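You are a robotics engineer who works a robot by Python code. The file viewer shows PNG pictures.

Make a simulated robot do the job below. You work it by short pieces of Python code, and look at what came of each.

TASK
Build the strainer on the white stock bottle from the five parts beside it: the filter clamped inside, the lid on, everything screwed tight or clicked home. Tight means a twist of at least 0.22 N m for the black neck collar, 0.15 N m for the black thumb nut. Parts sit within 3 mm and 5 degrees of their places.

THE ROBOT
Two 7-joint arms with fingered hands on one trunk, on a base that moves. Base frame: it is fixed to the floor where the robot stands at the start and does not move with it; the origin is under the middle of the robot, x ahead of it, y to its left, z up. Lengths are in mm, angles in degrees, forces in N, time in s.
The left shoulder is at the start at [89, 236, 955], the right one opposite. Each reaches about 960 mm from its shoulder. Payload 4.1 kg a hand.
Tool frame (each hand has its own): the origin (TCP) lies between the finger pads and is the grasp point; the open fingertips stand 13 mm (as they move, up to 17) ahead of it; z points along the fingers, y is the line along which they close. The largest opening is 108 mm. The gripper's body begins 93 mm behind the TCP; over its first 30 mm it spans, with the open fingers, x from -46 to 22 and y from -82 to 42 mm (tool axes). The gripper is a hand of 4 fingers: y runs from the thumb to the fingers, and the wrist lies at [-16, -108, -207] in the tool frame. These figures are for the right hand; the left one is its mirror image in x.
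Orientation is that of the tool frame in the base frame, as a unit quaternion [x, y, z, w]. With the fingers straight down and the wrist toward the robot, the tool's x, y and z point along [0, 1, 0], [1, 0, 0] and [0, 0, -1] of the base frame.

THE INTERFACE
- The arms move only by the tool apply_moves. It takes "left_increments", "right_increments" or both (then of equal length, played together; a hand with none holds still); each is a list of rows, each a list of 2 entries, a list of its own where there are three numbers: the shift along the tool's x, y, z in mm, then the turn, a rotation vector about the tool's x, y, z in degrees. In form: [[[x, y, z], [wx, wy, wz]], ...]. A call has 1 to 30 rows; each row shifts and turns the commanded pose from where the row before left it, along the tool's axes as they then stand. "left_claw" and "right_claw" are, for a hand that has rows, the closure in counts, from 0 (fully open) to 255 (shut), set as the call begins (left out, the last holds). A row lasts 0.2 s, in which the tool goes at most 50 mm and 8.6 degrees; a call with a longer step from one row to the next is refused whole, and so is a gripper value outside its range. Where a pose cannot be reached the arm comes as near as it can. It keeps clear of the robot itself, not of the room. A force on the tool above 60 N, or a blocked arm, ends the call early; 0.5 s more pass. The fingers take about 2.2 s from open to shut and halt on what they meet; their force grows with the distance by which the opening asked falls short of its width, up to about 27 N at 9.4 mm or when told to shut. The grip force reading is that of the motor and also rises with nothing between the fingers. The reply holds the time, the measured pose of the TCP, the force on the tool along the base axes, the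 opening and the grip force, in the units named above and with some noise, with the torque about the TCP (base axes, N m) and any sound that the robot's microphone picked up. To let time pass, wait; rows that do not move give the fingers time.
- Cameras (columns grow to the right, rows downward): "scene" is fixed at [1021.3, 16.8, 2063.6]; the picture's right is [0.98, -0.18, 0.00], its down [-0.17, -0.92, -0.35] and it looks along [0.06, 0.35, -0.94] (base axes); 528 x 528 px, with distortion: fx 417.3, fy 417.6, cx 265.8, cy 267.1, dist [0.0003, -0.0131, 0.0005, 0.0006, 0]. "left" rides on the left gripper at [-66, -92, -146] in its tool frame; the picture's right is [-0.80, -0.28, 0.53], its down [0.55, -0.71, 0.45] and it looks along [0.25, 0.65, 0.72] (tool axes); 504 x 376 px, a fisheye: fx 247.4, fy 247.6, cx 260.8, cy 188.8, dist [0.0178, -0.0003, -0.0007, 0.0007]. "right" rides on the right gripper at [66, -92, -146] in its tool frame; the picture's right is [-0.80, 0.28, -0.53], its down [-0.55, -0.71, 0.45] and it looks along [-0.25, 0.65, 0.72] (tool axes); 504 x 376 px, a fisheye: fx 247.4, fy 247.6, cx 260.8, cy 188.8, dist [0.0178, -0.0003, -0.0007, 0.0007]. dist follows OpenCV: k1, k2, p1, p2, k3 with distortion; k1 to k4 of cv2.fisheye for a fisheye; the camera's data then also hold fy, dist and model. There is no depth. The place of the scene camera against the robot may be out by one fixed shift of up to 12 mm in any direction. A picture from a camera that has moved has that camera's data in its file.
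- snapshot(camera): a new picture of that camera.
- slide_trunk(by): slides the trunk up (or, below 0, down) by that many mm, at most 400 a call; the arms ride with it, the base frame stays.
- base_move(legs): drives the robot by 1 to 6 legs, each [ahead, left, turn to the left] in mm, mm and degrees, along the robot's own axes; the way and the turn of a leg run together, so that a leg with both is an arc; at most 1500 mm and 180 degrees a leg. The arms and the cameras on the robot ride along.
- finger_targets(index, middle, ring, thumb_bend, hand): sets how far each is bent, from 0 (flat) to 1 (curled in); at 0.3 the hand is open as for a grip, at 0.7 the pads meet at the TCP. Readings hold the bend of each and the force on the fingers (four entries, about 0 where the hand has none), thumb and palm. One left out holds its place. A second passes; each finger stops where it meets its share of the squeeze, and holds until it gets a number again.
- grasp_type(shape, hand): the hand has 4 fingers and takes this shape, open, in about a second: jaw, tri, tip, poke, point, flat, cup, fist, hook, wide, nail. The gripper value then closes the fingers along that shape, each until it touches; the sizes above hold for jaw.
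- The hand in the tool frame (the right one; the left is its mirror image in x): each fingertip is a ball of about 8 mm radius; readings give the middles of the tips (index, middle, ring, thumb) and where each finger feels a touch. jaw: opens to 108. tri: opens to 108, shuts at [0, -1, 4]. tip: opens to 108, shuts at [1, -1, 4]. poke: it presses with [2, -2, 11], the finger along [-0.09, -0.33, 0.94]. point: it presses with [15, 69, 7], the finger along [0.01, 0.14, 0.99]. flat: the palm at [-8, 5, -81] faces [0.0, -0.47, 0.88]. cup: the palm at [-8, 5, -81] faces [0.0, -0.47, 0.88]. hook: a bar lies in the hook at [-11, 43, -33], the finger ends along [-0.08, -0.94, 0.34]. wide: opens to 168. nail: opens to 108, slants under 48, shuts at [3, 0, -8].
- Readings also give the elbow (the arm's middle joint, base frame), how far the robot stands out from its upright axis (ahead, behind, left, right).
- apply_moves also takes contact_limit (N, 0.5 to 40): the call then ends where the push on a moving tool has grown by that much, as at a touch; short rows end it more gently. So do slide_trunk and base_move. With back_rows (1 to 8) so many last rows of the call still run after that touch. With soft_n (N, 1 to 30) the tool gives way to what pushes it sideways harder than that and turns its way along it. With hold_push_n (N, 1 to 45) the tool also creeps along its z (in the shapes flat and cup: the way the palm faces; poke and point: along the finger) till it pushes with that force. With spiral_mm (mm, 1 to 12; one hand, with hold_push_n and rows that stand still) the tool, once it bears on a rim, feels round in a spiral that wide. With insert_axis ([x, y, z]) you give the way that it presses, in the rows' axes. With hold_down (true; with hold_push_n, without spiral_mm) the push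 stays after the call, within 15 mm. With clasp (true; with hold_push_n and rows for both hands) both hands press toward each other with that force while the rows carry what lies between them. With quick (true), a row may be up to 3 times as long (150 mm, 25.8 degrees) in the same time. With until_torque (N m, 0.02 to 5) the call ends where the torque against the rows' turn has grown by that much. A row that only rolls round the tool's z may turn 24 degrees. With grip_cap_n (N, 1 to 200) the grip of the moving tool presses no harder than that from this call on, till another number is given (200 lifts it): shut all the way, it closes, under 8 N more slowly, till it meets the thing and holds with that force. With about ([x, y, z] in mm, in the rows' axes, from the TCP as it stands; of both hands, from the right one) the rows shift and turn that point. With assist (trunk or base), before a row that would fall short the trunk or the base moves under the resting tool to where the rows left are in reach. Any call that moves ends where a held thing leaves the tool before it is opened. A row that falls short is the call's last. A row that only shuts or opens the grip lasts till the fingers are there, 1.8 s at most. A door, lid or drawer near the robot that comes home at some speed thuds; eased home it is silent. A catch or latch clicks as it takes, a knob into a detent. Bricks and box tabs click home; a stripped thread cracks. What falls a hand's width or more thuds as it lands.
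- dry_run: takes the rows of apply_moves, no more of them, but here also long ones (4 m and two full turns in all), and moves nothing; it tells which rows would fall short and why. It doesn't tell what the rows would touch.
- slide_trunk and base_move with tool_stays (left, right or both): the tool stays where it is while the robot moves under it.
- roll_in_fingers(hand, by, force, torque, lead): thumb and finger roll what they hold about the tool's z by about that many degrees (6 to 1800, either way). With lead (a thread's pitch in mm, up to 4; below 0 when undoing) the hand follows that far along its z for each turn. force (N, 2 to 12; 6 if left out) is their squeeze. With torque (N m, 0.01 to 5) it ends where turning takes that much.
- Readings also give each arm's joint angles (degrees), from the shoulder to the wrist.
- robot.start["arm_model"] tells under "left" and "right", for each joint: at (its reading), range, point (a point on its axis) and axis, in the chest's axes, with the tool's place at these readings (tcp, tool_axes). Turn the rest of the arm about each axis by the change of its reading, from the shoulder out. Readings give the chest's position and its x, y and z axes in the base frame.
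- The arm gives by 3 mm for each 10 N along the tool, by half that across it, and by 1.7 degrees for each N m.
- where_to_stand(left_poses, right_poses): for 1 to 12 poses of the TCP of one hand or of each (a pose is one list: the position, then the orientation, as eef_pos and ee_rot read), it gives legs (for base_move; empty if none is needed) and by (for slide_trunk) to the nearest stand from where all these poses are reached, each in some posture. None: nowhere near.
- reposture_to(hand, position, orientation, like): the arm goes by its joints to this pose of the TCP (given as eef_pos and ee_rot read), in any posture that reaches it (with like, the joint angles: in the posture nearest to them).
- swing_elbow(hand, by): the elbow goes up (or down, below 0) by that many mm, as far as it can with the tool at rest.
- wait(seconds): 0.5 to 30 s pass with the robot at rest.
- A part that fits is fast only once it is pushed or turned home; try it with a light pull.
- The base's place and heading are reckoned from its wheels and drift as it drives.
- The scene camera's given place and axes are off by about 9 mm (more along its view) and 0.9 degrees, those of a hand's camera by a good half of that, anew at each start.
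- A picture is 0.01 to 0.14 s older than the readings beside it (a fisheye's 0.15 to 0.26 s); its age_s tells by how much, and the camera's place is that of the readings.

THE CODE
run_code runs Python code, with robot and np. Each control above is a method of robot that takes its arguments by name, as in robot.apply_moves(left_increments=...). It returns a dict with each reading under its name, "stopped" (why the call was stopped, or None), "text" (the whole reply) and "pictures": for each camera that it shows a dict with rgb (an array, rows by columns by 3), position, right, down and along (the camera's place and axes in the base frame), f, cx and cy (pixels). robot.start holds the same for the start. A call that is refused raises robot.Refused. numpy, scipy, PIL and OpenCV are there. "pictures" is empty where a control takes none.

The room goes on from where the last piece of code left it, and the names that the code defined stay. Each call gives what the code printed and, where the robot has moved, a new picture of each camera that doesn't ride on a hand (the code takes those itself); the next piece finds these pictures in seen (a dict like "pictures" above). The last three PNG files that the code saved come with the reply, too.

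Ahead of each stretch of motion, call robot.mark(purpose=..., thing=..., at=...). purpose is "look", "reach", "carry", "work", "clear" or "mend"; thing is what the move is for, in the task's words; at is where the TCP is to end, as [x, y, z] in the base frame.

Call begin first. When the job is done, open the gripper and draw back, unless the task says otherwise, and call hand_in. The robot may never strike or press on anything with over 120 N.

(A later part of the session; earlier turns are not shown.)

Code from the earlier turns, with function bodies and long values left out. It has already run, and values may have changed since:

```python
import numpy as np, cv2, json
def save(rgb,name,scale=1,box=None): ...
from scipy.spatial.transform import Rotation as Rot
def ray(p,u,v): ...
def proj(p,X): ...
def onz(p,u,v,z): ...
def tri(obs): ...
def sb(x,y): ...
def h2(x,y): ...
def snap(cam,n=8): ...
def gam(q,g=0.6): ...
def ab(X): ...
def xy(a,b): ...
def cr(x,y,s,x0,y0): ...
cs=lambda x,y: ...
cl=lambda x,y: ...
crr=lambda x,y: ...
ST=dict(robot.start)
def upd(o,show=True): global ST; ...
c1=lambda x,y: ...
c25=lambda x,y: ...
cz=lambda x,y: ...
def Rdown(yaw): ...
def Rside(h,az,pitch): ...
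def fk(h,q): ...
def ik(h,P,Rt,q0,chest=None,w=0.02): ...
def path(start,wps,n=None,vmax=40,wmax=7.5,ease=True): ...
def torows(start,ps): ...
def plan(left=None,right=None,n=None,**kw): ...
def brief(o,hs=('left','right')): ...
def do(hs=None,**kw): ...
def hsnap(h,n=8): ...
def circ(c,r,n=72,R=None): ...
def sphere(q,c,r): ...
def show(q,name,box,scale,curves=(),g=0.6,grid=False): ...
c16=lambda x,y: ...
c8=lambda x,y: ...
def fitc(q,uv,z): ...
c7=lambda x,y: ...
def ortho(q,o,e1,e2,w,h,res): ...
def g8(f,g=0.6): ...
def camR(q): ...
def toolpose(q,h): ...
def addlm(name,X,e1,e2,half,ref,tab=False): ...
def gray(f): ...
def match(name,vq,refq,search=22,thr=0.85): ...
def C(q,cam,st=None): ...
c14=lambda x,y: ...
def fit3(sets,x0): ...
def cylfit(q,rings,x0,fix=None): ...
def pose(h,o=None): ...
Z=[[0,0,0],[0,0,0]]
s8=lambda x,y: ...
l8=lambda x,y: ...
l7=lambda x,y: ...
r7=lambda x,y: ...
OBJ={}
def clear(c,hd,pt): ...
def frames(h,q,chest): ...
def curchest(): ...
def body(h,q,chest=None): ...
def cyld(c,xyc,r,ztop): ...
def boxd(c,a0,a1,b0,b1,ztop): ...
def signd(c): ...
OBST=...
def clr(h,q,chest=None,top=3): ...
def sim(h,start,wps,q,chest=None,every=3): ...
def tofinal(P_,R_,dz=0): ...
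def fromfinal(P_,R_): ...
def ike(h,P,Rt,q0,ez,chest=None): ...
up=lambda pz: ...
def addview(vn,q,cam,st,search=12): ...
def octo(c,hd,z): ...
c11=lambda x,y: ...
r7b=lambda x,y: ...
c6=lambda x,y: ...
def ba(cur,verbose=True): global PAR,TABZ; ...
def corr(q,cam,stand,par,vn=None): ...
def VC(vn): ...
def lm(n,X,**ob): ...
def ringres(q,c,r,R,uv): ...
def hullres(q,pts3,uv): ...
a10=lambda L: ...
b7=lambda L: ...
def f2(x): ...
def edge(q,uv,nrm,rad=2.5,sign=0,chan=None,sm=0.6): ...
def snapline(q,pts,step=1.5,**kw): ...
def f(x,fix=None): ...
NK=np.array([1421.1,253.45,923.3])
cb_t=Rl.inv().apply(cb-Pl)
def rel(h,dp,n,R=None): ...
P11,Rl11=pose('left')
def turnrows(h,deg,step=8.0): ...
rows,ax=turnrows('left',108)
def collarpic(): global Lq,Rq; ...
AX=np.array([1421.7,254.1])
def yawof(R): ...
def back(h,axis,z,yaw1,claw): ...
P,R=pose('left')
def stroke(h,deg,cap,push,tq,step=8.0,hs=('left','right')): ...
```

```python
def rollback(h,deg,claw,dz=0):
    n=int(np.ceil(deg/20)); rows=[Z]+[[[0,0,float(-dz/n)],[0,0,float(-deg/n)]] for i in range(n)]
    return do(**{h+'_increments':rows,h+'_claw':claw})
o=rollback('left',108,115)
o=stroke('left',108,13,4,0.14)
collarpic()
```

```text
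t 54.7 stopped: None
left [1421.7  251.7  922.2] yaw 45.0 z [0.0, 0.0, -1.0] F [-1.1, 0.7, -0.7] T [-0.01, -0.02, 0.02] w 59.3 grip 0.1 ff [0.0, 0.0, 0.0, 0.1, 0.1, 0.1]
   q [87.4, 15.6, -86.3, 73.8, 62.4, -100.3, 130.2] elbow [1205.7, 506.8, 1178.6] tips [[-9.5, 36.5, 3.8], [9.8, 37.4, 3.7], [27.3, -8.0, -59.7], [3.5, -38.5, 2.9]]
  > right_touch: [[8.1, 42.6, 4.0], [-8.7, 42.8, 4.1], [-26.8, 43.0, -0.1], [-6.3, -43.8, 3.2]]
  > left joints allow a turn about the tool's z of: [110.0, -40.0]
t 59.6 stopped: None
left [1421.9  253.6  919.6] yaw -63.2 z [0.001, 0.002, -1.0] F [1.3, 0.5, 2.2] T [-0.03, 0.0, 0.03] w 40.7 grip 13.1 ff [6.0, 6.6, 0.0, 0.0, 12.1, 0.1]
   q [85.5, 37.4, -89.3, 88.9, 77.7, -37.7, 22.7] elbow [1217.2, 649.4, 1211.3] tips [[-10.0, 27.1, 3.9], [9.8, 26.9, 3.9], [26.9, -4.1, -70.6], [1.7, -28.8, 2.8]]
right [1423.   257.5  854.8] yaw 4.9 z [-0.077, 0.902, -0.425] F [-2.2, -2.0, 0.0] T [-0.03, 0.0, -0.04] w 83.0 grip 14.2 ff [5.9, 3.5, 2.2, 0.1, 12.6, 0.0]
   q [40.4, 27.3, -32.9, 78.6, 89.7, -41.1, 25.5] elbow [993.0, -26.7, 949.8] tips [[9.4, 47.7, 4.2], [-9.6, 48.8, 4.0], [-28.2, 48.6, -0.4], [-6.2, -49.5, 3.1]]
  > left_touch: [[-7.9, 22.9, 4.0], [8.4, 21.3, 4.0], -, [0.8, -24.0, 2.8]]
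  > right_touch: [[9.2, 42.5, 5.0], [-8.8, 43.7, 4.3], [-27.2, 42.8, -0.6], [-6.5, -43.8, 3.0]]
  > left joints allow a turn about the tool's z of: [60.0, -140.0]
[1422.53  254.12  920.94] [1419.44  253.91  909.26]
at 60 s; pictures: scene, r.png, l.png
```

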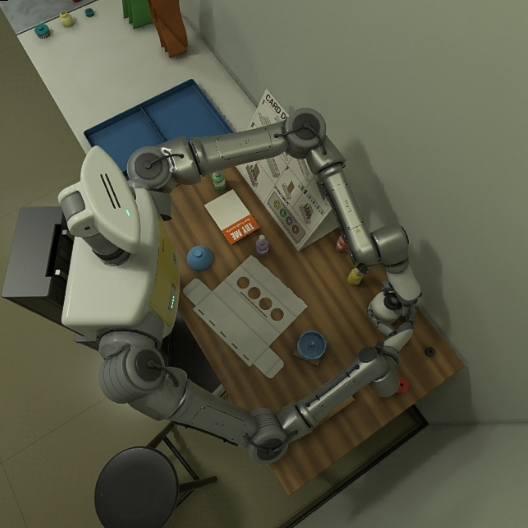

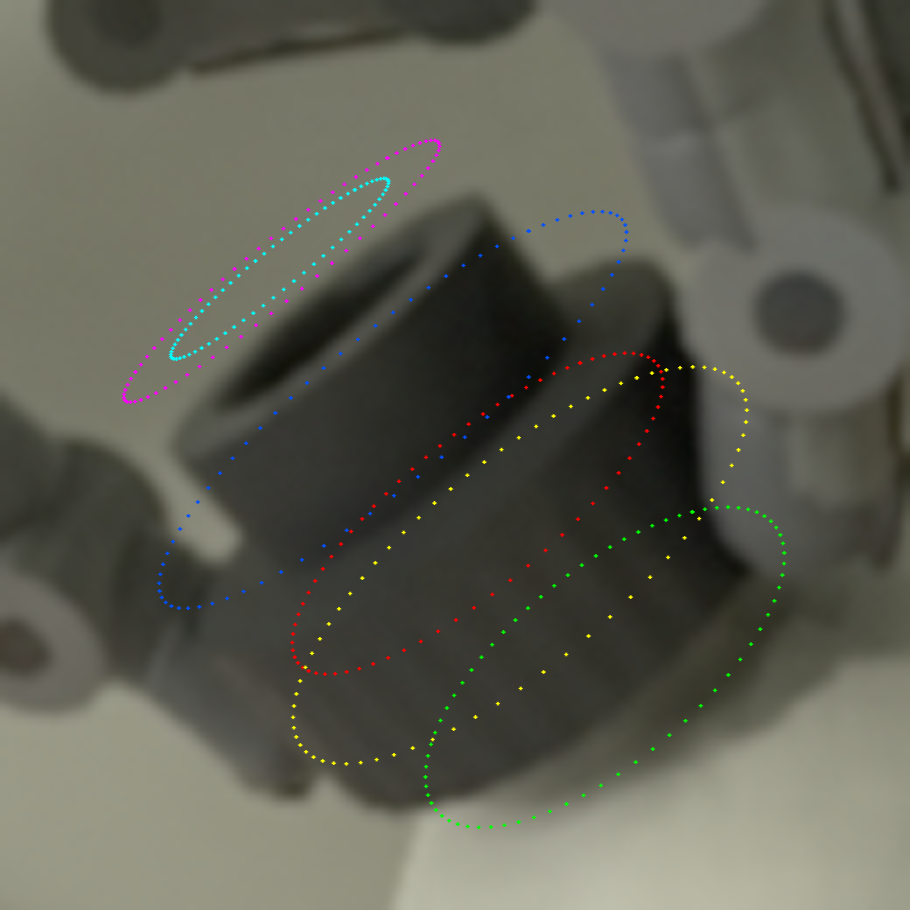

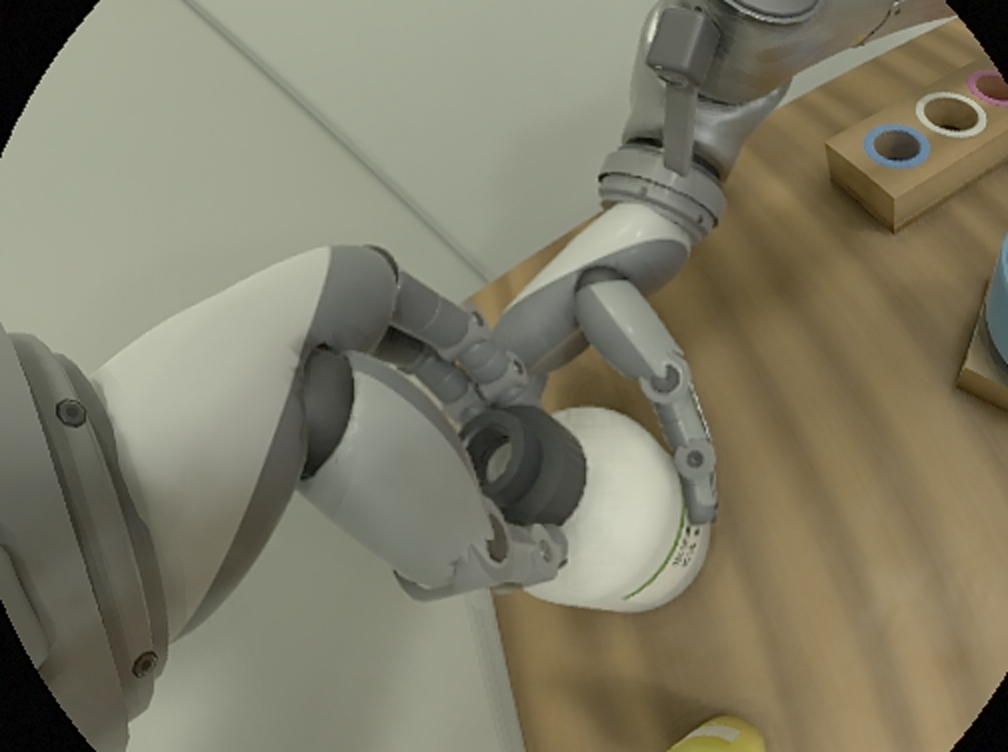

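```python
o=rollback('left',108,115,dz=3)
o=stroke('left',108,13,4,0.14)
collarpic(); print(clr('left',ST['left_joint angles']))
```

```text
t 62.7 stopped: None
left [1421.9  253.8  921.4] yaw 45.0 z [0.001, 0.002, -1.0] F [0.0, 0.1, 0.0] T [-0.01, -0.01, 0.0] w 59.0 grip 0.0 ff [0.0, 0.0, 0.1, 0.1, 0.0, 0.1]
   q [85.0, 14.9, -82.9, 72.9, 58.8, -102.5, 128.5] elbow [1207.2, 511.1, 1166.0] tips [[-10.4, 36.9, 4.1], [10.3, 36.7, 4.2], [26.8, -8.0, -59.6], [3.2, -38.2, 3.1]]
  > right_touch: [[8.5, 43.3, 5.2], [-9.5, 43.3, 4.2], [-26.5, 43.5, 0.3], [-6.0, -43.6, 3.4]]
  > left joints allow a turn about the tool's z of: [170.0, -30.0]
t 67.4 stopped: None
left [1421.6  253.6  918.6] yaw -63.0 z [-0.005, 0.005, -1.0] F [-0.9, 0.8, 2.9] T [0.0, -0.02, 0.02] w 40.0 grip 12.8 ff [6.1, 6.1, 0.0, 0.1, 12.1, 0.1]
   q [83.2, 37.0, -85.7, 88.3, 77.0, -40.5, 21.2] elbow [1217.2, 653.0, 1194.6] tips [[-9.3, 27.1, 4.0], [10.5, 28.2, 3.2], [27.3, -3.3, -71.2], [2.0, -28.7, 3.4]]
right [1423.1  257.5  854.8] yaw 4.9 z [-0.076, 0.903, -0.423] F [-0.5, 0.0, 0.5] T [0.0, -0.05, -0.05] w 82.4 grip 14.1 ff [6.4, 4.1, 2.7, 0.0, 13.1, 0.0]
   q [40.4, 27.2, -32.9, 78.6, 89.8, -41.0, 25.3] elbow [992.8, -24.6, 947.8] tips [[7.7, 47.8, 4.7], [-9.6, 48.8, 4.0], [-28.2, 48.6, -0.4], [-6.1, -50.1, 2.6]]
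  > left_touch: [[-7.7, 21.9, 3.8], [7.6, 23.1, 3.9], -, [2.2, -23.1, 2.5]]
  > right_touch: [[7.8, 43.1, 4.6], [-9.1, 44.0, 3.7], [-27.1, 42.3, -0.1], [-6.3, -44.3, 1.9]]
  > left joints allow a turn about the tool's z of: [60.0, -140.0]
[1422.82  254.58  919.19] [1419.64  254.39  907.52]
[('wall', 68), ('sign', 77), ('yellow', 118)]
at 67 s; pictures: scene, r.png, l.png
```

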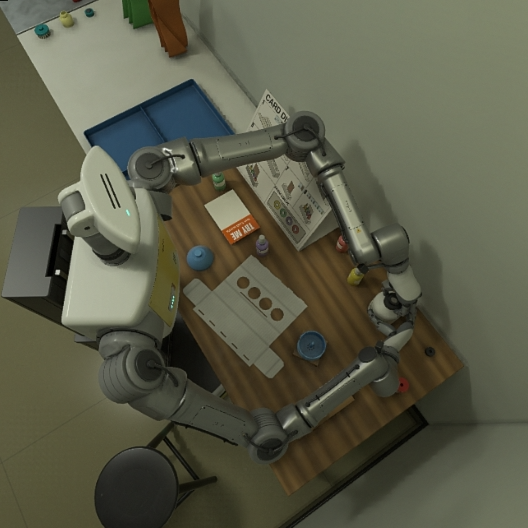

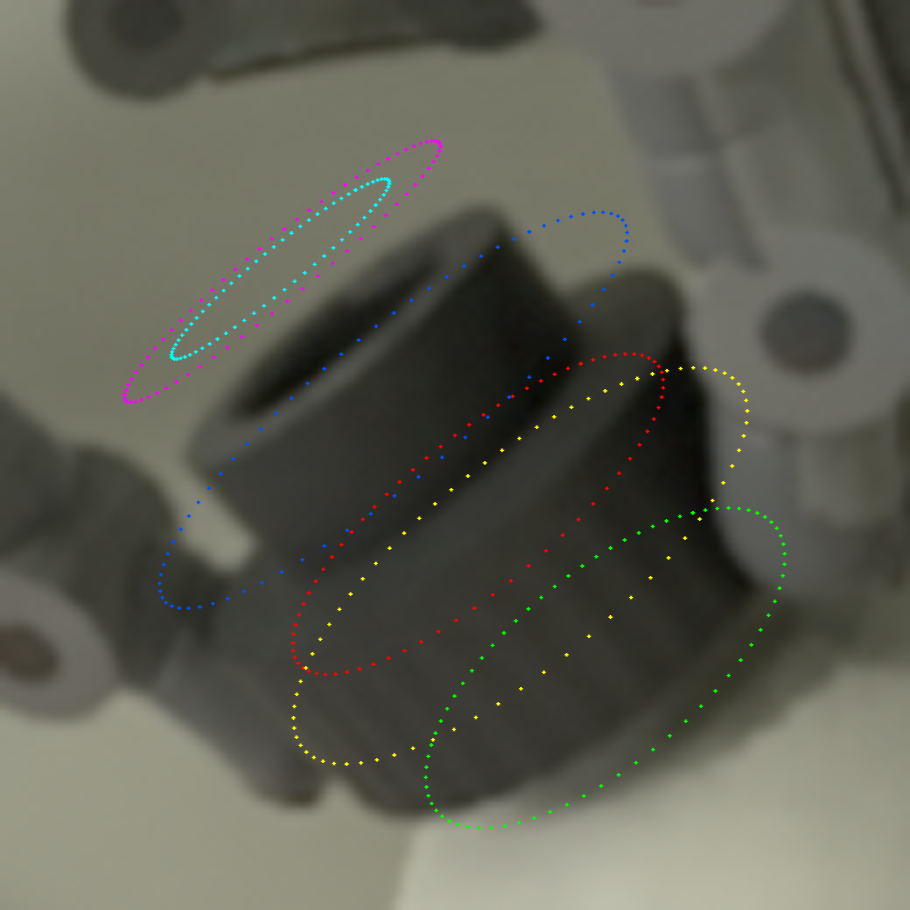

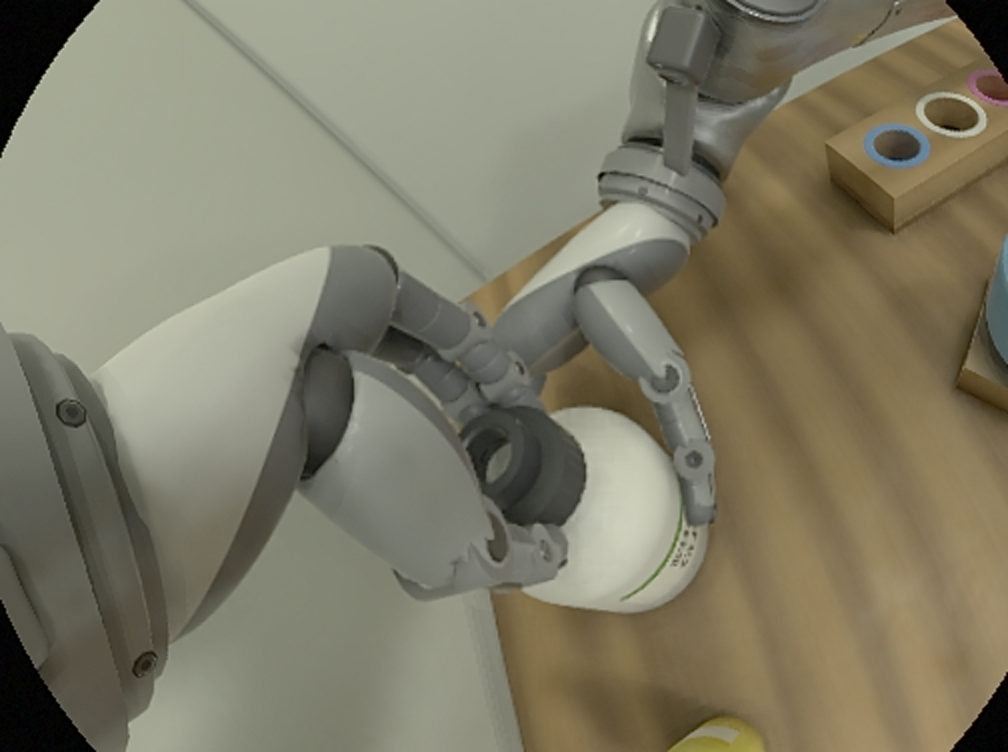

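```python
o=rollback('left',108,115,dz=2.5)
o=stroke('left',108,13,4,0.14)
collarpic(); print(clr('left',ST['left_joint angles']))
```

```text
t 70.3 stopped: None
left [1422.1  252.5  920.1] yaw 44.8 z [-0.001, 0.003, -1.0] F [-0.4, 0.4, 0.6] T [-0.03, 0.0, 0.01] w 59.5 grip 0.1 ff [0.0, 0.0, 0.0, 0.0, 0.0, 0.1]
   q [82.9, 14.1, -79.8, 72.2, 55.3, -104.4, 126.9] elbow [1200.3, 507.5, 1150.6] tips [[-9.1, 37.1, 3.9], [10.4, 36.5, 3.7], [26.5, -8.1, -59.4], [4.6, -38.6, 2.6]]
  > right_touch: [[8.0, 42.9, 4.1], [-8.9, 43.2, 4.9], [-27.5, 43.1, 0.0], [-5.8, -44.3, 3.0]]
  > left joints allow a turn about the tool's z of: [170.0, -30.0]
t 75.3 stopped: None
left [1422.   253.9  917.4] yaw -62.9 z [-0.0, 0.002, -1.0] F [2.7, 2.6, 3.3] T [0.04, -0.02, 0.05] w 40.2 grip 12.6 ff [6.4, 6.1, 0.1, 0.1, 12.4, 0.0]
   q [80.8, 36.6, -82.6, 88.3, 74.9, -42.7, 20.8] elbow [1214.7, 653.6, 1184.7] tips [[-9.2, 26.1, 4.3], [9.8, 27.2, 4.2], [27.9, -5.4, -71.3], [2.2, -29.4, 2.9]]
right [1422.9  257.4  854.7] yaw 4.9 z [-0.075, 0.902, -0.424] F [-2.6, -1.2, 0.4] T [-0.02, -0.02, -0.11] w 81.4 grip 14.1 ff [6.4, 4.0, 2.4, 0.0, 14.8, 0.0]
   q [40.3, 27.2, -32.9, 78.5, 89.8, -41.0, 25.1] elbow [993.9, -26.8, 950.2] tips [[8.4, 47.2, 5.3], [-9.6, 48.8, 4.0], [-28.2, 48.6, -0.4], [-6.1, -50.1, 2.6]]
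  > left_touch: [[-8.3, 20.5, 4.4], [7.5, 20.6, 4.0], -, [1.6, -24.6, 2.8]]
  > right_touch: [[8.2, 43.7, 5.0], [-8.7, 42.1, 3.9], [-26.6, 43.4, -0.2], [-5.9, -43.8, 1.8]]
  > left joints allow a turn about the tool's z of: [60.0, -140.0]
[1422.14  253.69  917.84] [1419.01  253.49  906.17]
[('sign', 68), ('wall', 69), ('yellow', 117)]
at 75 s; pictures: scene, r.png, l.png
```

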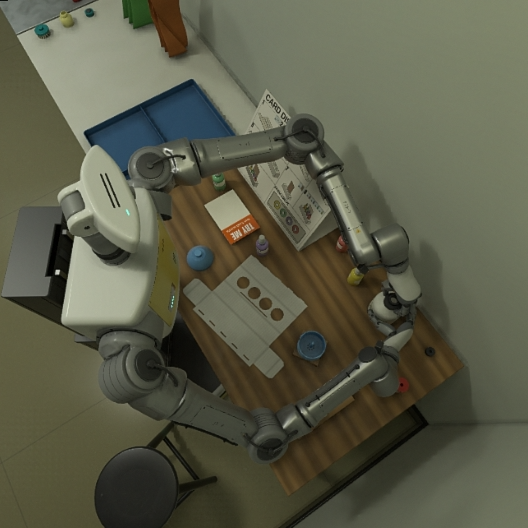

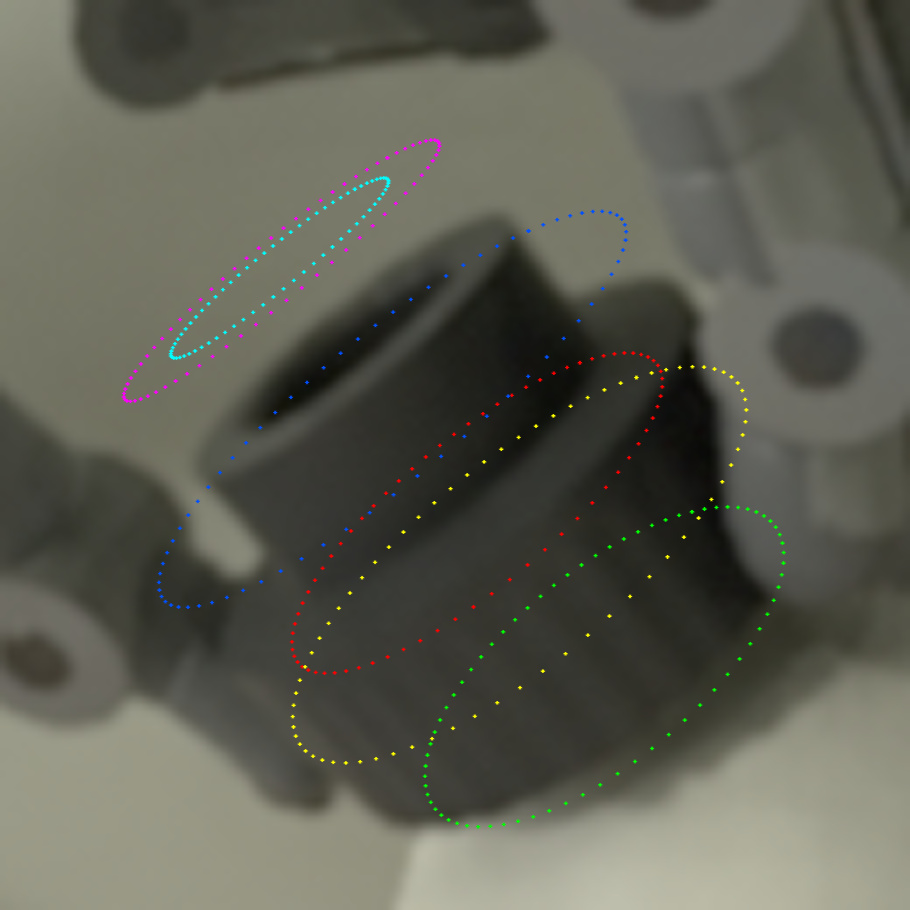

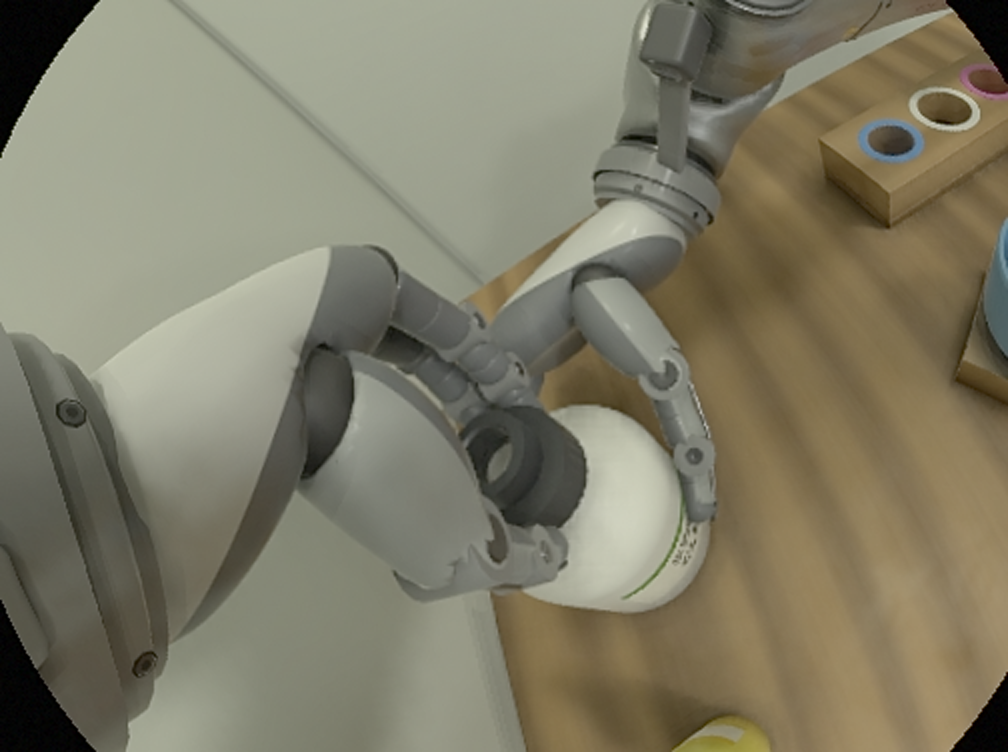

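```python
o=rollback('left',90,115,dz=3.5)
o=stroke('left',90,17,4,0.30,step=4)
collarpic()
```

```text
t 78.1 stopped: None
left [1420.8  253.6  920.3] yaw 27.1 z [0.002, 0.003, -1.0] F [0.4, 0.0, -0.1] T [0.02, -0.04, -0.02] w 58.8 grip 0.2 ff [0.0, 0.1, 0.1, 0.1, 0.0, 0.1]
   q [80.4, 19.4, -79.3, 81.5, 48.7, -97.6, 114.6] elbow [1213.5, 544.4, 1146.7] tips [[-10.0, 36.6, 4.3], [9.1, 36.6, 3.7], [26.9, -7.2, -59.2], [4.2, -38.5, 2.9]]
  > right_touch: [[9.1, 42.9, 4.8], [-8.4, 42.7, 4.6], [-27.6, 44.2, -0.1], [-5.6, -44.2, 3.2]]
  > left joints allow a turn about the tool's z of: [150.0, -50.0]
t 84.6 stopped: None
left [1421.8  253.   917.5] yaw -62.7 z [0.003, 0.003, -1.0] F [-1.1, 1.0, 2.2] T [-0.02, 0.04, 0.02] w 39.6 grip 17.1 ff [7.8, 7.4, 0.0, 0.0, 15.9, 0.0]
   q [79.3, 36.3, -80.1, 88.5, 73.1, -44.6, 21.0] elbow [1217.2, 655.3, 1173.2] tips [[-10.1, 26.8, 3.8], [10.6, 27.0, 4.5], [26.9, -4.0, -71.4], [2.1, -28.9, 3.1]]
right [1423.2  257.4  854.8] yaw 4.9 z [-0.077, 0.902, -0.425] F [1.1, -0.5, 0.2] T [0.03, 0.02, -0.05] w 82.7 grip 13.8 ff [6.4, 4.3, 2.9, 0.0, 12.7, 0.0]
   q [40.4, 27.2, -32.9, 78.5, 89.8, -41.1, 25.3] elbow [989.8, -26.2, 944.4] tips [[8.4, 49.1, 3.7], [-9.6, 48.8, 4.0], [-28.9, 49.0, 0.6], [-5.8, -50.0, 3.6]]
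  > left_touch: [[-8.0, 21.8, 3.6], [7.9, 21.6, 3.9], -, [1.1, -23.6, 3.0]]
  > right_touch: [[9.1, 43.4, 4.0], [-8.5, 44.4, 3.8], [-27.7, 44.1, -0.3], [-6.2, -44.3, 3.3]]
  > left joints allow a turn about the tool's z of: [60.0, -140.0]
[1423.46  254.04  917.67] [1420.34  253.82  905.99]
at 85 s; pictures: scene, r.png, l.png
```

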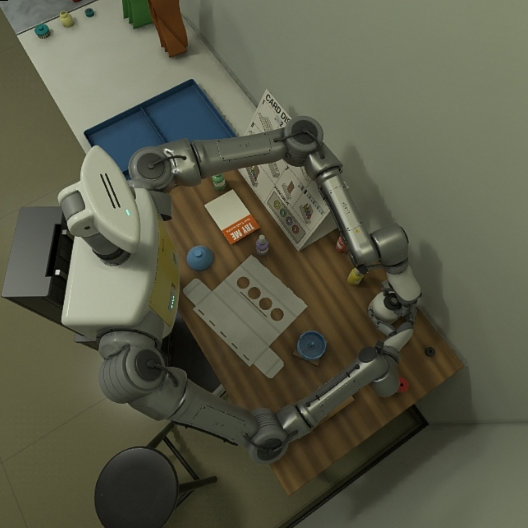

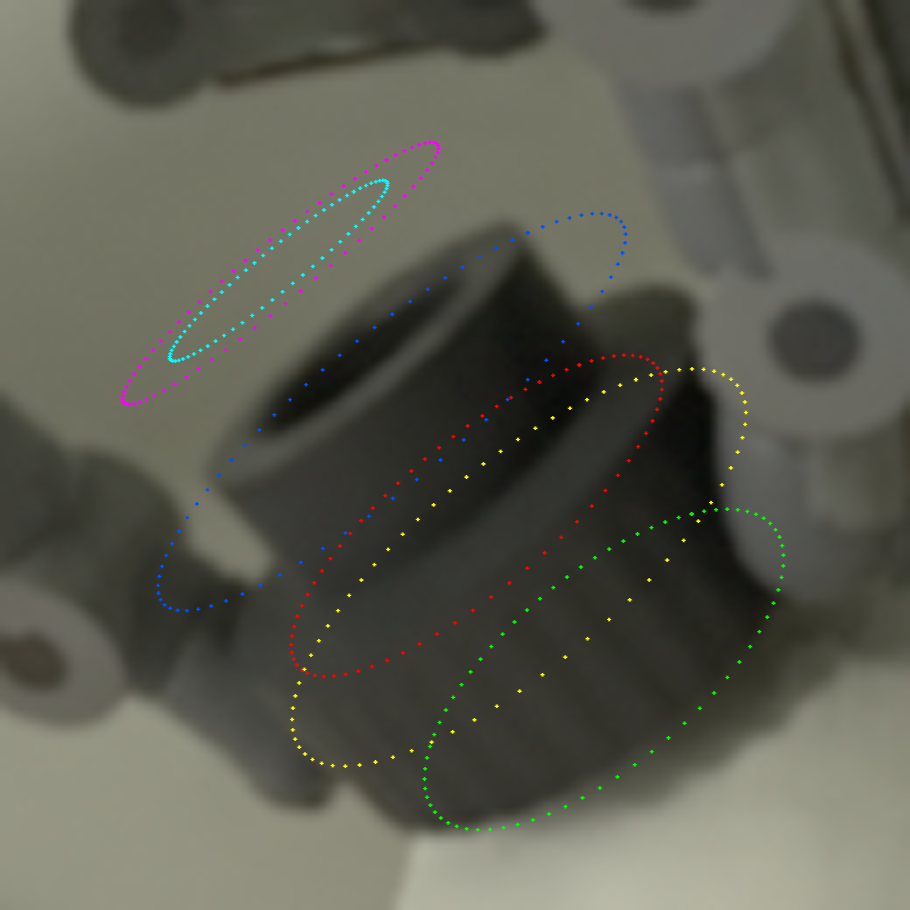

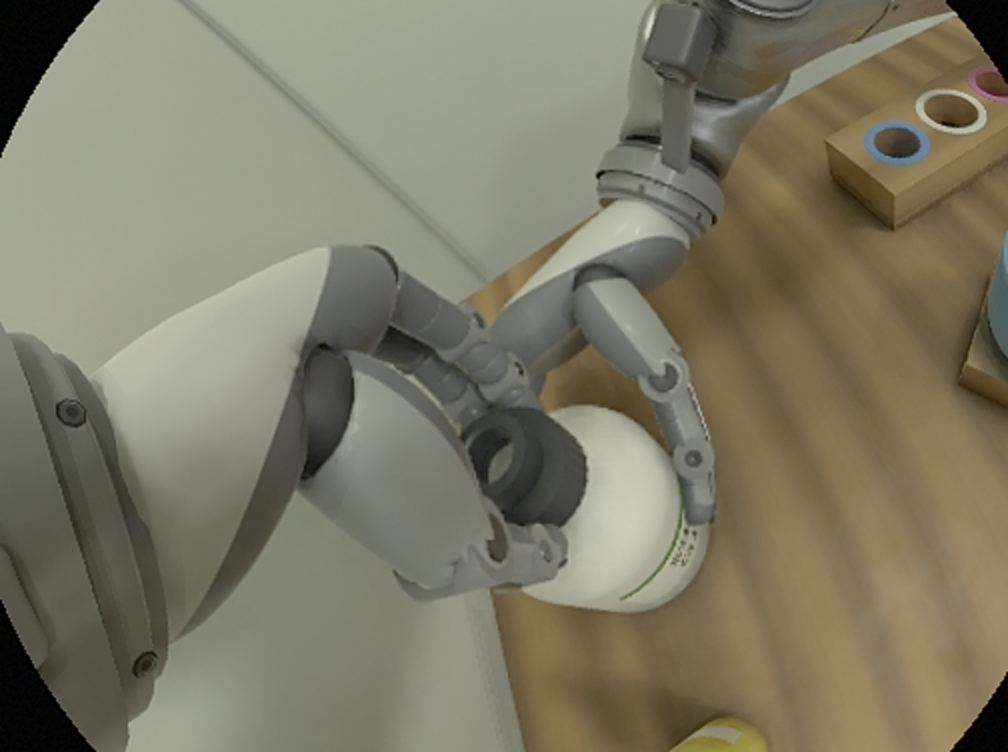

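```python
o=rollback('left',108,115,dz=2.5)
o=stroke('left',108,17,4,0.30,step=4.5)
collarpic(); print(clr('left',ST['left_joint angles']))
```

```text
t 87.5 stopped: None
left [1421.1  252.8  918.8] yaw 45.3 z [-0.004, 0.002, -1.0] F [-0.4, -0.3, -0.5] T [-0.01, 0.0, 0.01] w 59.4 grip 0.1 ff [0.0, 0.0, 0.0, 0.0, 0.0, 0.0]
   q [80.7, 13.2, -76.0, 71.6, 51.6, -106.7, 125.2] elbow [1198.7, 507.4, 1136.2] tips [[-10.2, 37.0, 4.9], [10.3, 37.2, 4.2], [26.7, -7.4, -60.6], [3.7, -38.9, 1.4]]
  > right_touch: [[8.8, 42.3, 5.3], [-8.9, 43.6, 4.7], [-27.4, 44.1, 0.0], [-6.2, -43.3, 3.5]]
  > left joints allow a turn about the tool's z of: [170.0, -30.0]
t 94.0 stopped: stopped in row 22 (left hand): the torque grew by the amount asked; the commanded pose is now the measured one
left [1421.1  253.5  917.4] yaw -46.5 z [-0.001, 0.002, -1.0] F [1.3, -0.2, 0.8] T [-0.03, -0.03, 0.17] w 39.5 grip 16.6 ff [6.5, 8.9, 0.0, 0.0, 15.6, 0.0]
   q [77.0, 35.4, -78.7, 91.9, 57.4, -52.3, 45.2] elbow [1216.5, 656.6, 1156.3] tips [[-10.0, 27.2, 3.3], [9.4, 26.9, 3.1], [27.3, -4.6, -71.6], [1.9, -29.5, 2.2]]
right [1422.9  255.3  853.8] yaw 4.2 z [-0.066, 0.905, -0.421] F [0.0, -0.6, 1.7] T [0.0, -0.03, -0.22] w 82.8 grip 13.5 ff [6.2, 4.3, 2.6, 0.0, 13.5, 0.1]
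   q [40.2, 27.5, -33.2, 79.4, 88.6, -40.3, 27.0] elbow [989.9, -24.3, 945.5] tips [[9.7, 49.4, 4.8], [-9.6, 48.8, 4.0], [-26.8, 48.2, 0.4], [-5.8, -50.0, 3.6]]
  > left_touch: [[-8.2, 22.0, 4.4], [8.4, 23.0, 3.2], -, [1.9, -23.6, 3.3]]
  > right_touch: [[7.0, 42.8, 4.9], [-9.3, 42.6, 4.0], [-27.1, 43.9, 0.7], [-5.5, -44.6, 2.8]]
  > left joints allow a turn about the tool's z of: [80.0, -130.0]
  > stopped in row 22 (left hand): the torque grew by the amount asked; the commanded pose is now the measured one
[1422.52  253.36  916.93] [1419.54  252.29  905.26]
[('sign', 56), ('wall', 102), ('yellow', 116)]
at 94 s; pictures: scene, r.png, l.png
```

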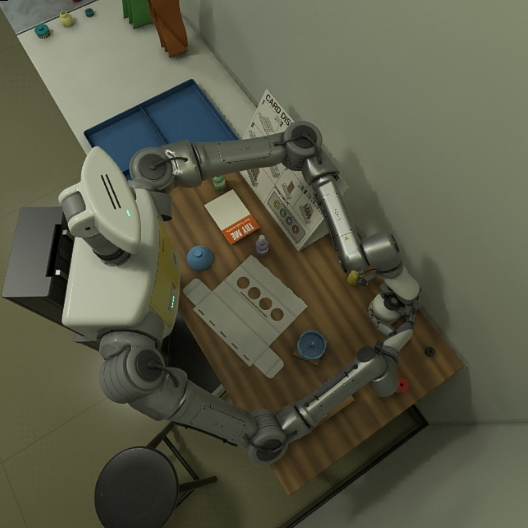

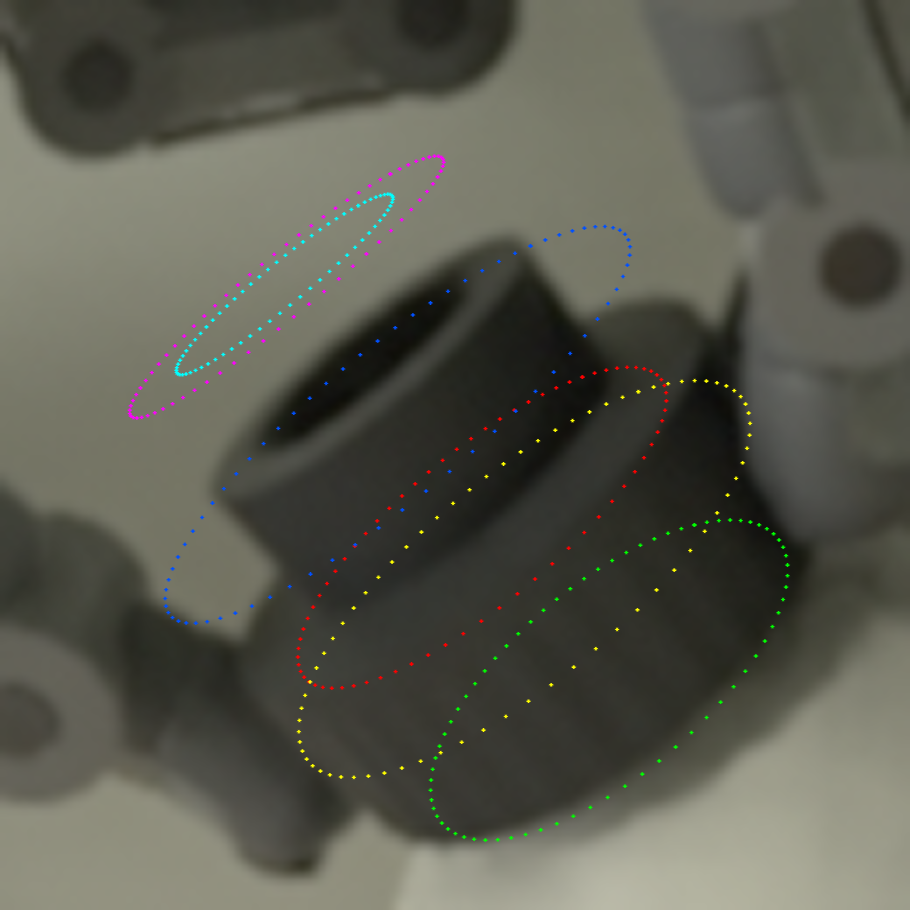

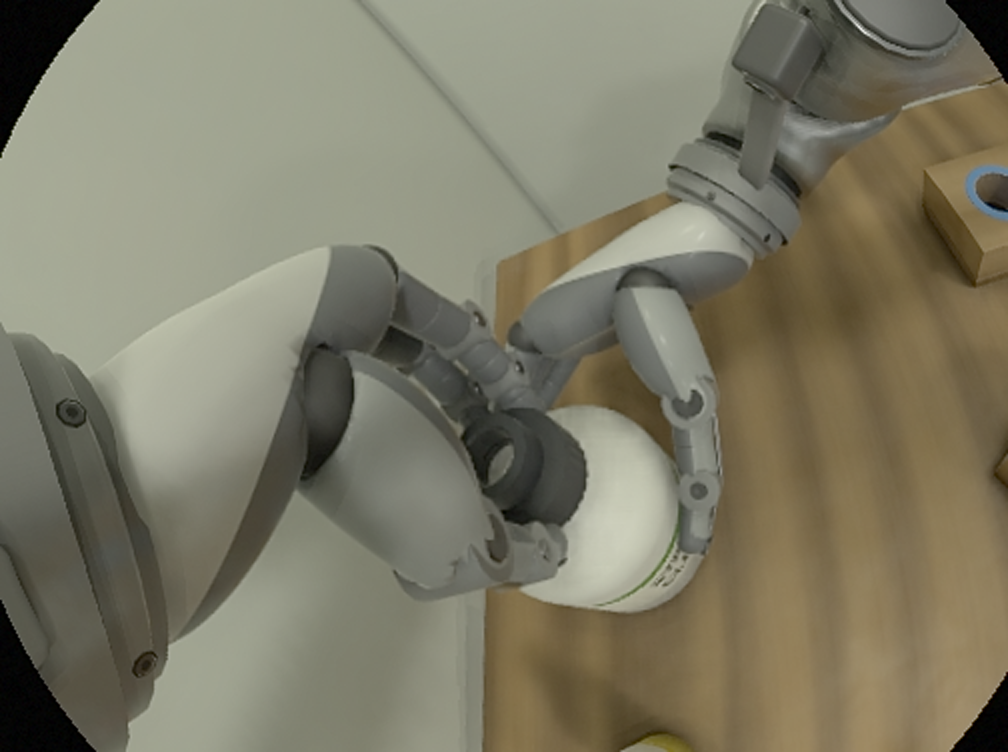

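```python
o=do(hs=['left','right'],left_increments=[[[0,0,0],[0,0,0.8]] for i in range(4)]+[Z,Z],until_torque=0.2)
```

```text
t 97.3 stopped: None
left [1420.9  253.7  917.6] yaw -49.0 z [-0.002, 0.006, -1.0] F [0.4, -0.1, 0.3] T [0.02, -0.04, 0.31] w 39.4 grip 17.5 ff [6.6, 10.3, 0.0, 0.0, 15.6, 0.0]
   q [77.2, 35.7, -78.7, 91.6, 59.5, -51.0, 41.7] elbow [1217.2, 659.6, 1156.6] tips [[-10.0, 27.2, 3.3], [9.4, 26.9, 3.1], [27.3, -4.6, -71.6], [1.3, -27.6, 2.9]]
right [1423.2  255.2  853.8] yaw 3.9 z [-0.062, 0.903, -0.425] F [-0.4, 0.5, 1.1] T [-0.03, 0.0, -0.28] w 82.5 grip 14.5 ff [6.2, 4.2, 2.4, 0.1, 13.4, 0.0]
   q [40.1, 27.6, -33.3, 79.6, 88.3, -40.1, 27.4] elbow [990.5, -27.8, 945.6] tips [[8.8, 49.6, 3.9], [-9.6, 48.8, 4.0], [-26.8, 48.2, 0.4], [-5.8, -50.0, 3.6]]
  > left_mean force: [0.34, -0.39, 0.08]
  > left_touch: [[-8.4, 22.1, 4.8], [9.0, 22.2, 4.5], -, [2.6, -22.8, 2.8]]
  > right_mean force: [-0.06, 0.59, 1.19]
  > right_touch: [[8.6, 43.6, 3.9], [-9.0, 42.5, 4.2], [-27.1, 43.0, -0.1], [-5.6, -44.0, 2.5]]
  > left joints allow a turn about the tool's z of: [70.0, -130.0]
at 97 s; pictures: scene
```

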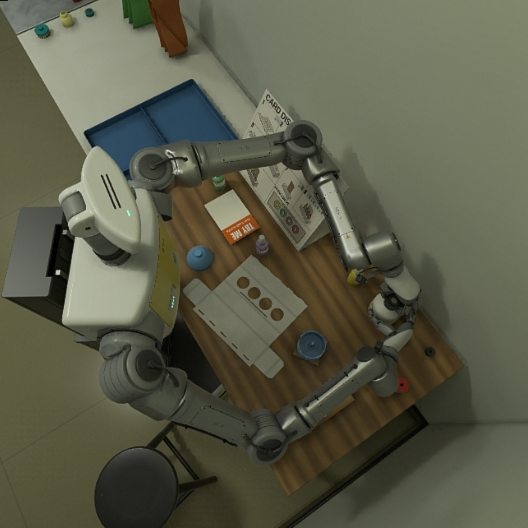

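```python
def handS(h,P,R,w=108):
    m=-1 if h=='left' else 1; y=w/2+8; S=[]
    for x in (9,-10,-28):
        for yy,zz in ((y,4),(y+3,-18),(y*0.6+28,-42),(38,-68)): S.append(((m*x,yy,zz),10))
    for yy,zz,r in ((-y,3,9),(-y-2,-22,11),(-y*0.5-25,-50,15),(-40,-80,22)): S.append(((m*-4,yy,zz),r))
    for yy,zz in ((20,-90),(-10,-105),(-40,-120)):
        for x in (2,-25): S.append(((m*x,yy,zz),24))
    return [(P+R.apply(c),r) for c,r in S]
def allS(h,q,w=108,chest=None):
    F,tcp,Rt=frames(h,q,chest or curchest()); return body(h,q,chest)+handS(h,tcp,Rot.from_matrix(Rt),w)
def mind(A,B):
    a=np.array([c for c,r in A]); b=np.array([c for c,r in B]); d=np.linalg.norm(a[:,None]-b[None],axis=2)-np.array([r for c,r in A])[:,None]-np.array([r for c,r in B])[None]; return round(float(d.min()))
def sim2(pl,w=(108,108),every=2,skip=()):
    st={h:[*pose(h),np.array(ST[h+'_joint angles'])] for h in ('left','right')}; n=len(next(iter(pl.values())))
    for i in range(n):
        for h in st:
            if h+'_increments' in pl:
                r=pl[h+'_increments'][i]; P,R,q=st[h]; P=P+R.apply(r[0]); R=R*Rot.from_rotvec(np.radians(r[1])); q,e,pts=ik(h,P,R,q); st[h]=[P,R,q]
        if i%every==0 or i==n-1:
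            SS={h:allS(h,st[h][2],w[k]) for k,h in enumerate(st)}; s='%d LR %d'%(i,mind(SS['left'],SS['right']))
            for h in st:
                if h+'_increments' in pl:
                    d={k:round(min(f(c)-r for c,r in SS[h])) for k,f in OBST.items() if k not in skip}
                    s+=' | %s %s q%s elbz %d %s'%(h[0],np.round(st[h][0]).astype(int),np.round(st[h][2]).astype(int),frames(h,st[h][2],curchest())[0][3][0][2],sorted(d.items(),key=lambda kv:kv[1])[:2])
            print(s)
    return st
OBST['bottle']=lambda c:min(cyld(c,NK,45,890),cyld(c,NK,24,927),cyld(c,NK,16,940))
B=OBJ['stud']
P,R=pose('left')
wp=[([P[0],P[1],962],R),([1350,275,990],Rdown(-22)),([1245,240,985],Rdown(-8)),([B[0],B[1],945],Rdown(-5))]
pl=plan(left=wp,vmax=36); st=sim2(pl); print(robot.dry_run(**pl)['text'])
```

```text
0 LR 14 | l [1423  253  939] q[ 79  36 -78  92  62 -52  40] elbz 1168 [('bottle', 29), ('yellow', 50)]
2 LR 49 | l [1413  258  975] q[ 81  38 -77  96  59 -59  52] elbz 1186 [('bottle', 39), ('yellow', 70)]
4 LR 75 | l [1371  272  988] q[ 80  40 -76 108  51 -71  72] elbz 1188 [('bottle', 34), ('sign', 69)]
6 LR 85 | l [1320  270  989] q[ 81  38 -77 116  48 -84  89] elbz 1184 [('bottle', 41), ('sign', 69)]
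8 LR 58 | l [1255  245  986] q[ 82  31 -77 122  48 -97 105] elbz 1177 [('sign', 75), ('bottle', 84)]
10 LR 50 | l [1206  214  970] q[  82   23  -79  123   48 -104  115] elbz 1163 [('bowl', 76), ('sign', 86)]
12 LR 48 | l [1174  183  945] q[  82   16  -82  120   47 -107  120] elbz 1144 [('bowl', 62), ('sign', 99)]
every row is in reach
left fingertips at the last pose, as now bent (base frame): [[1198.0, 173.0, 938.0], [1200.0, 193.0, 938.0], [1171.0, 213.0, 1013.0], [1145.0, 191.0, 939.0]]
at 97 s; pictures: scene
```

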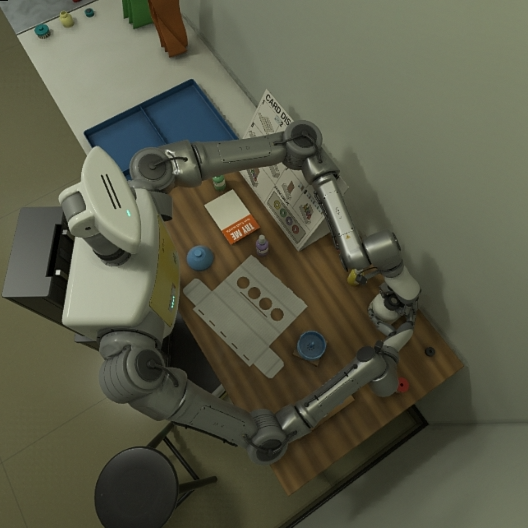

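```python
TINY=[[0,0,-0.15],[0,0,0]]
robot.mark(purpose='reach',thing='blue strainer bowl',at=[float(B[0]),float(B[1]),862.])
pl['left_increments']=[TINY]*3+pl['left_increments']
o=do(hs=['left','right'],**pl,left_claw=0)
L12=hsnap('left',12); R12=hsnap('right',12); print(pose('left')[0])
save(gam(L12),'l.png',2.5); show(C(R12,'right'),'r.png',(130,90,260,220),8,g=0.5)
```

```text
t 102.7 stopped: None
left [1171.7  185.   943.7] yaw -6.0 z [0.0, 0.006, -1.0] F [0.3, 0.2, 0.2] T [-0.05, -0.01, 0.02] w 105.4 grip 0.0 ff [0.0, 0.0, 0.0, 0.0, 0.0, 0.0]
   q [88.7, 17.7, -87.3, 121.2, 51.4, -100.4, 125.4] elbow [1210.3, 518.6, 1193.3] tips [[-8.7, 55.6, 4.7], [9.5, 60.8, 5.1], [27.5, -8.4, -59.9], [6.9, -61.0, 2.8]]
right [1422.8  254.8  853.9] yaw 4.5 z [-0.071, 0.902, -0.425] F [0.0, -0.7, 1.7] T [-0.02, -0.01, -0.05] w 83.9 grip 13.9 ff [6.2, 4.1, 2.8, 0.0, 12.7, 0.1]
   q [40.4, 27.3, -33.0, 78.8, 89.3, -40.7, 26.1] elbow [989.9, -25.6, 948.0] tips [[7.6, 48.4, 3.5], [-10.1, 49.3, 3.8], [-26.8, 48.2, 0.4], [-5.8, -50.0, 3.6]]
  > right_touch: [[7.6, 42.7, 4.1], [-9.8, 43.2, 4.3], [-27.7, 43.0, 0.1], [-5.4, -43.7, 2.5]]
  > left joints allow a turn about the tool's z of: [90.0, -50.0]
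[1172.67  187.73  943.37]
at 103 s; pictures: scene, l.png, r.png
```

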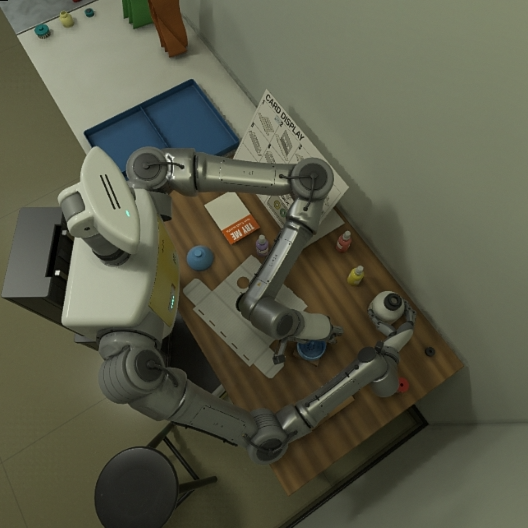

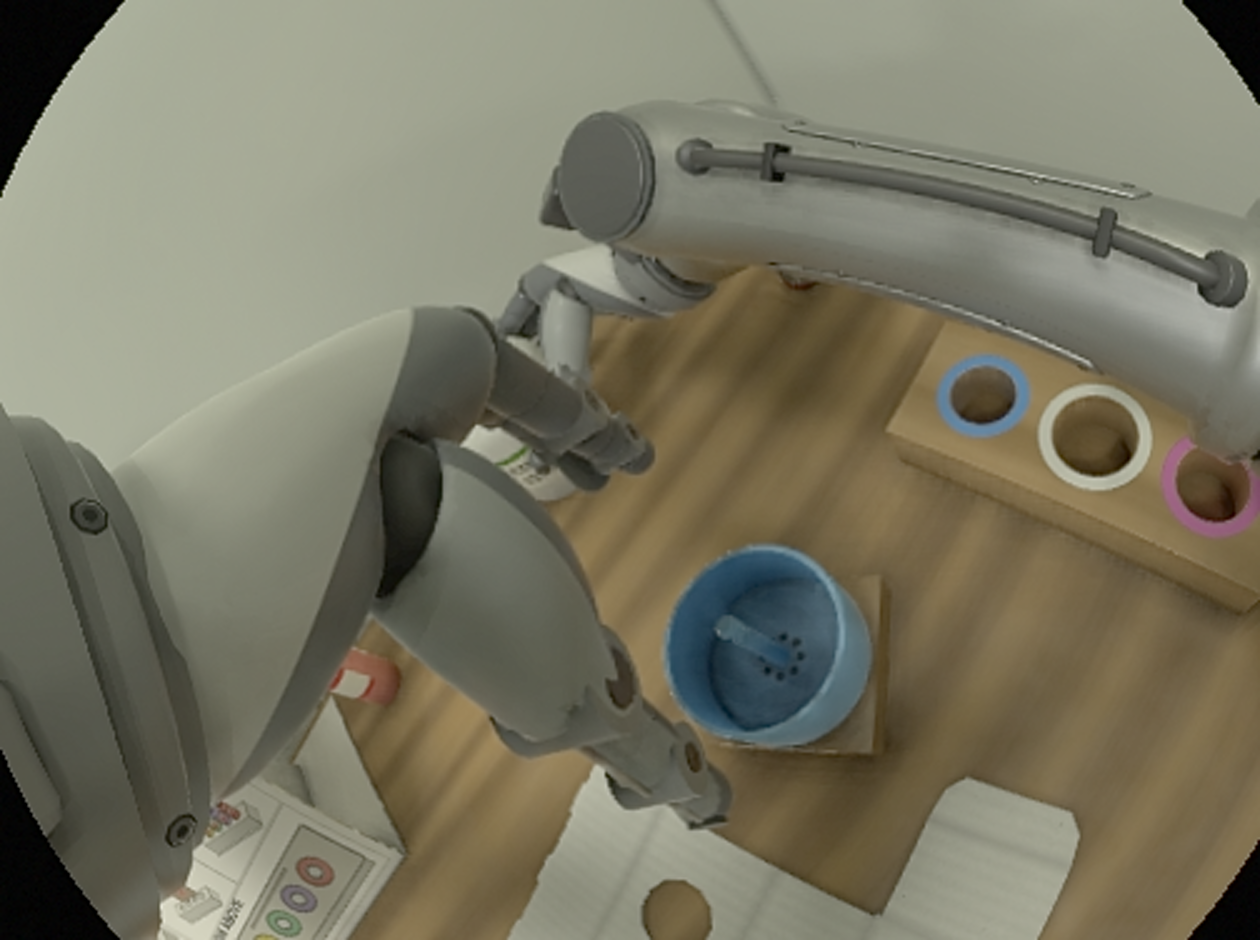

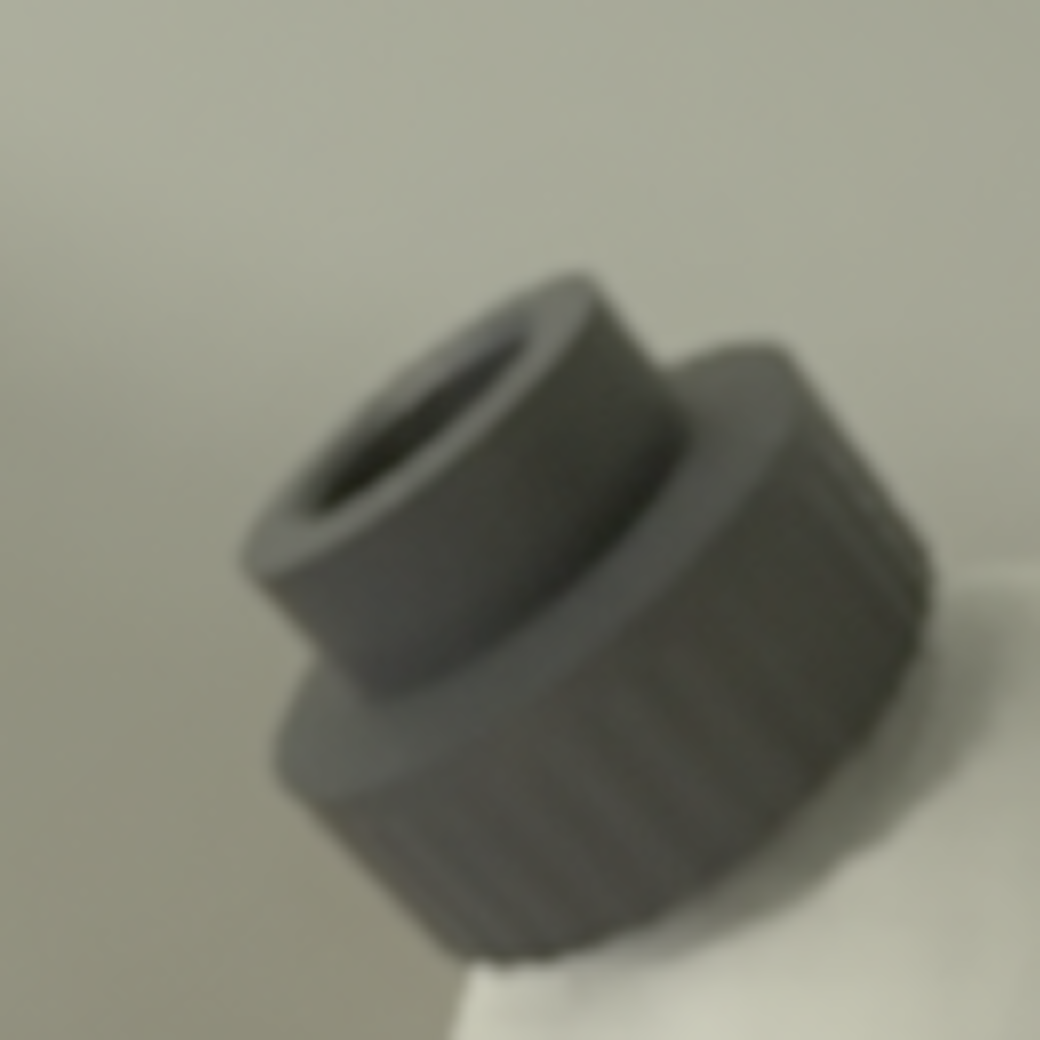

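```python
addview('L12',L12,'left',2,10)
L12c=C(L12,'left')
show(L12c,'l.png',(258,208,362,310),11,[circ([B[0],B[1],874],41),circ([B[0],B[1],838],41),circ(B,4)],g=0.6)
```

```text
L12 ['s10']
at 103 s; pictures: l.png
```

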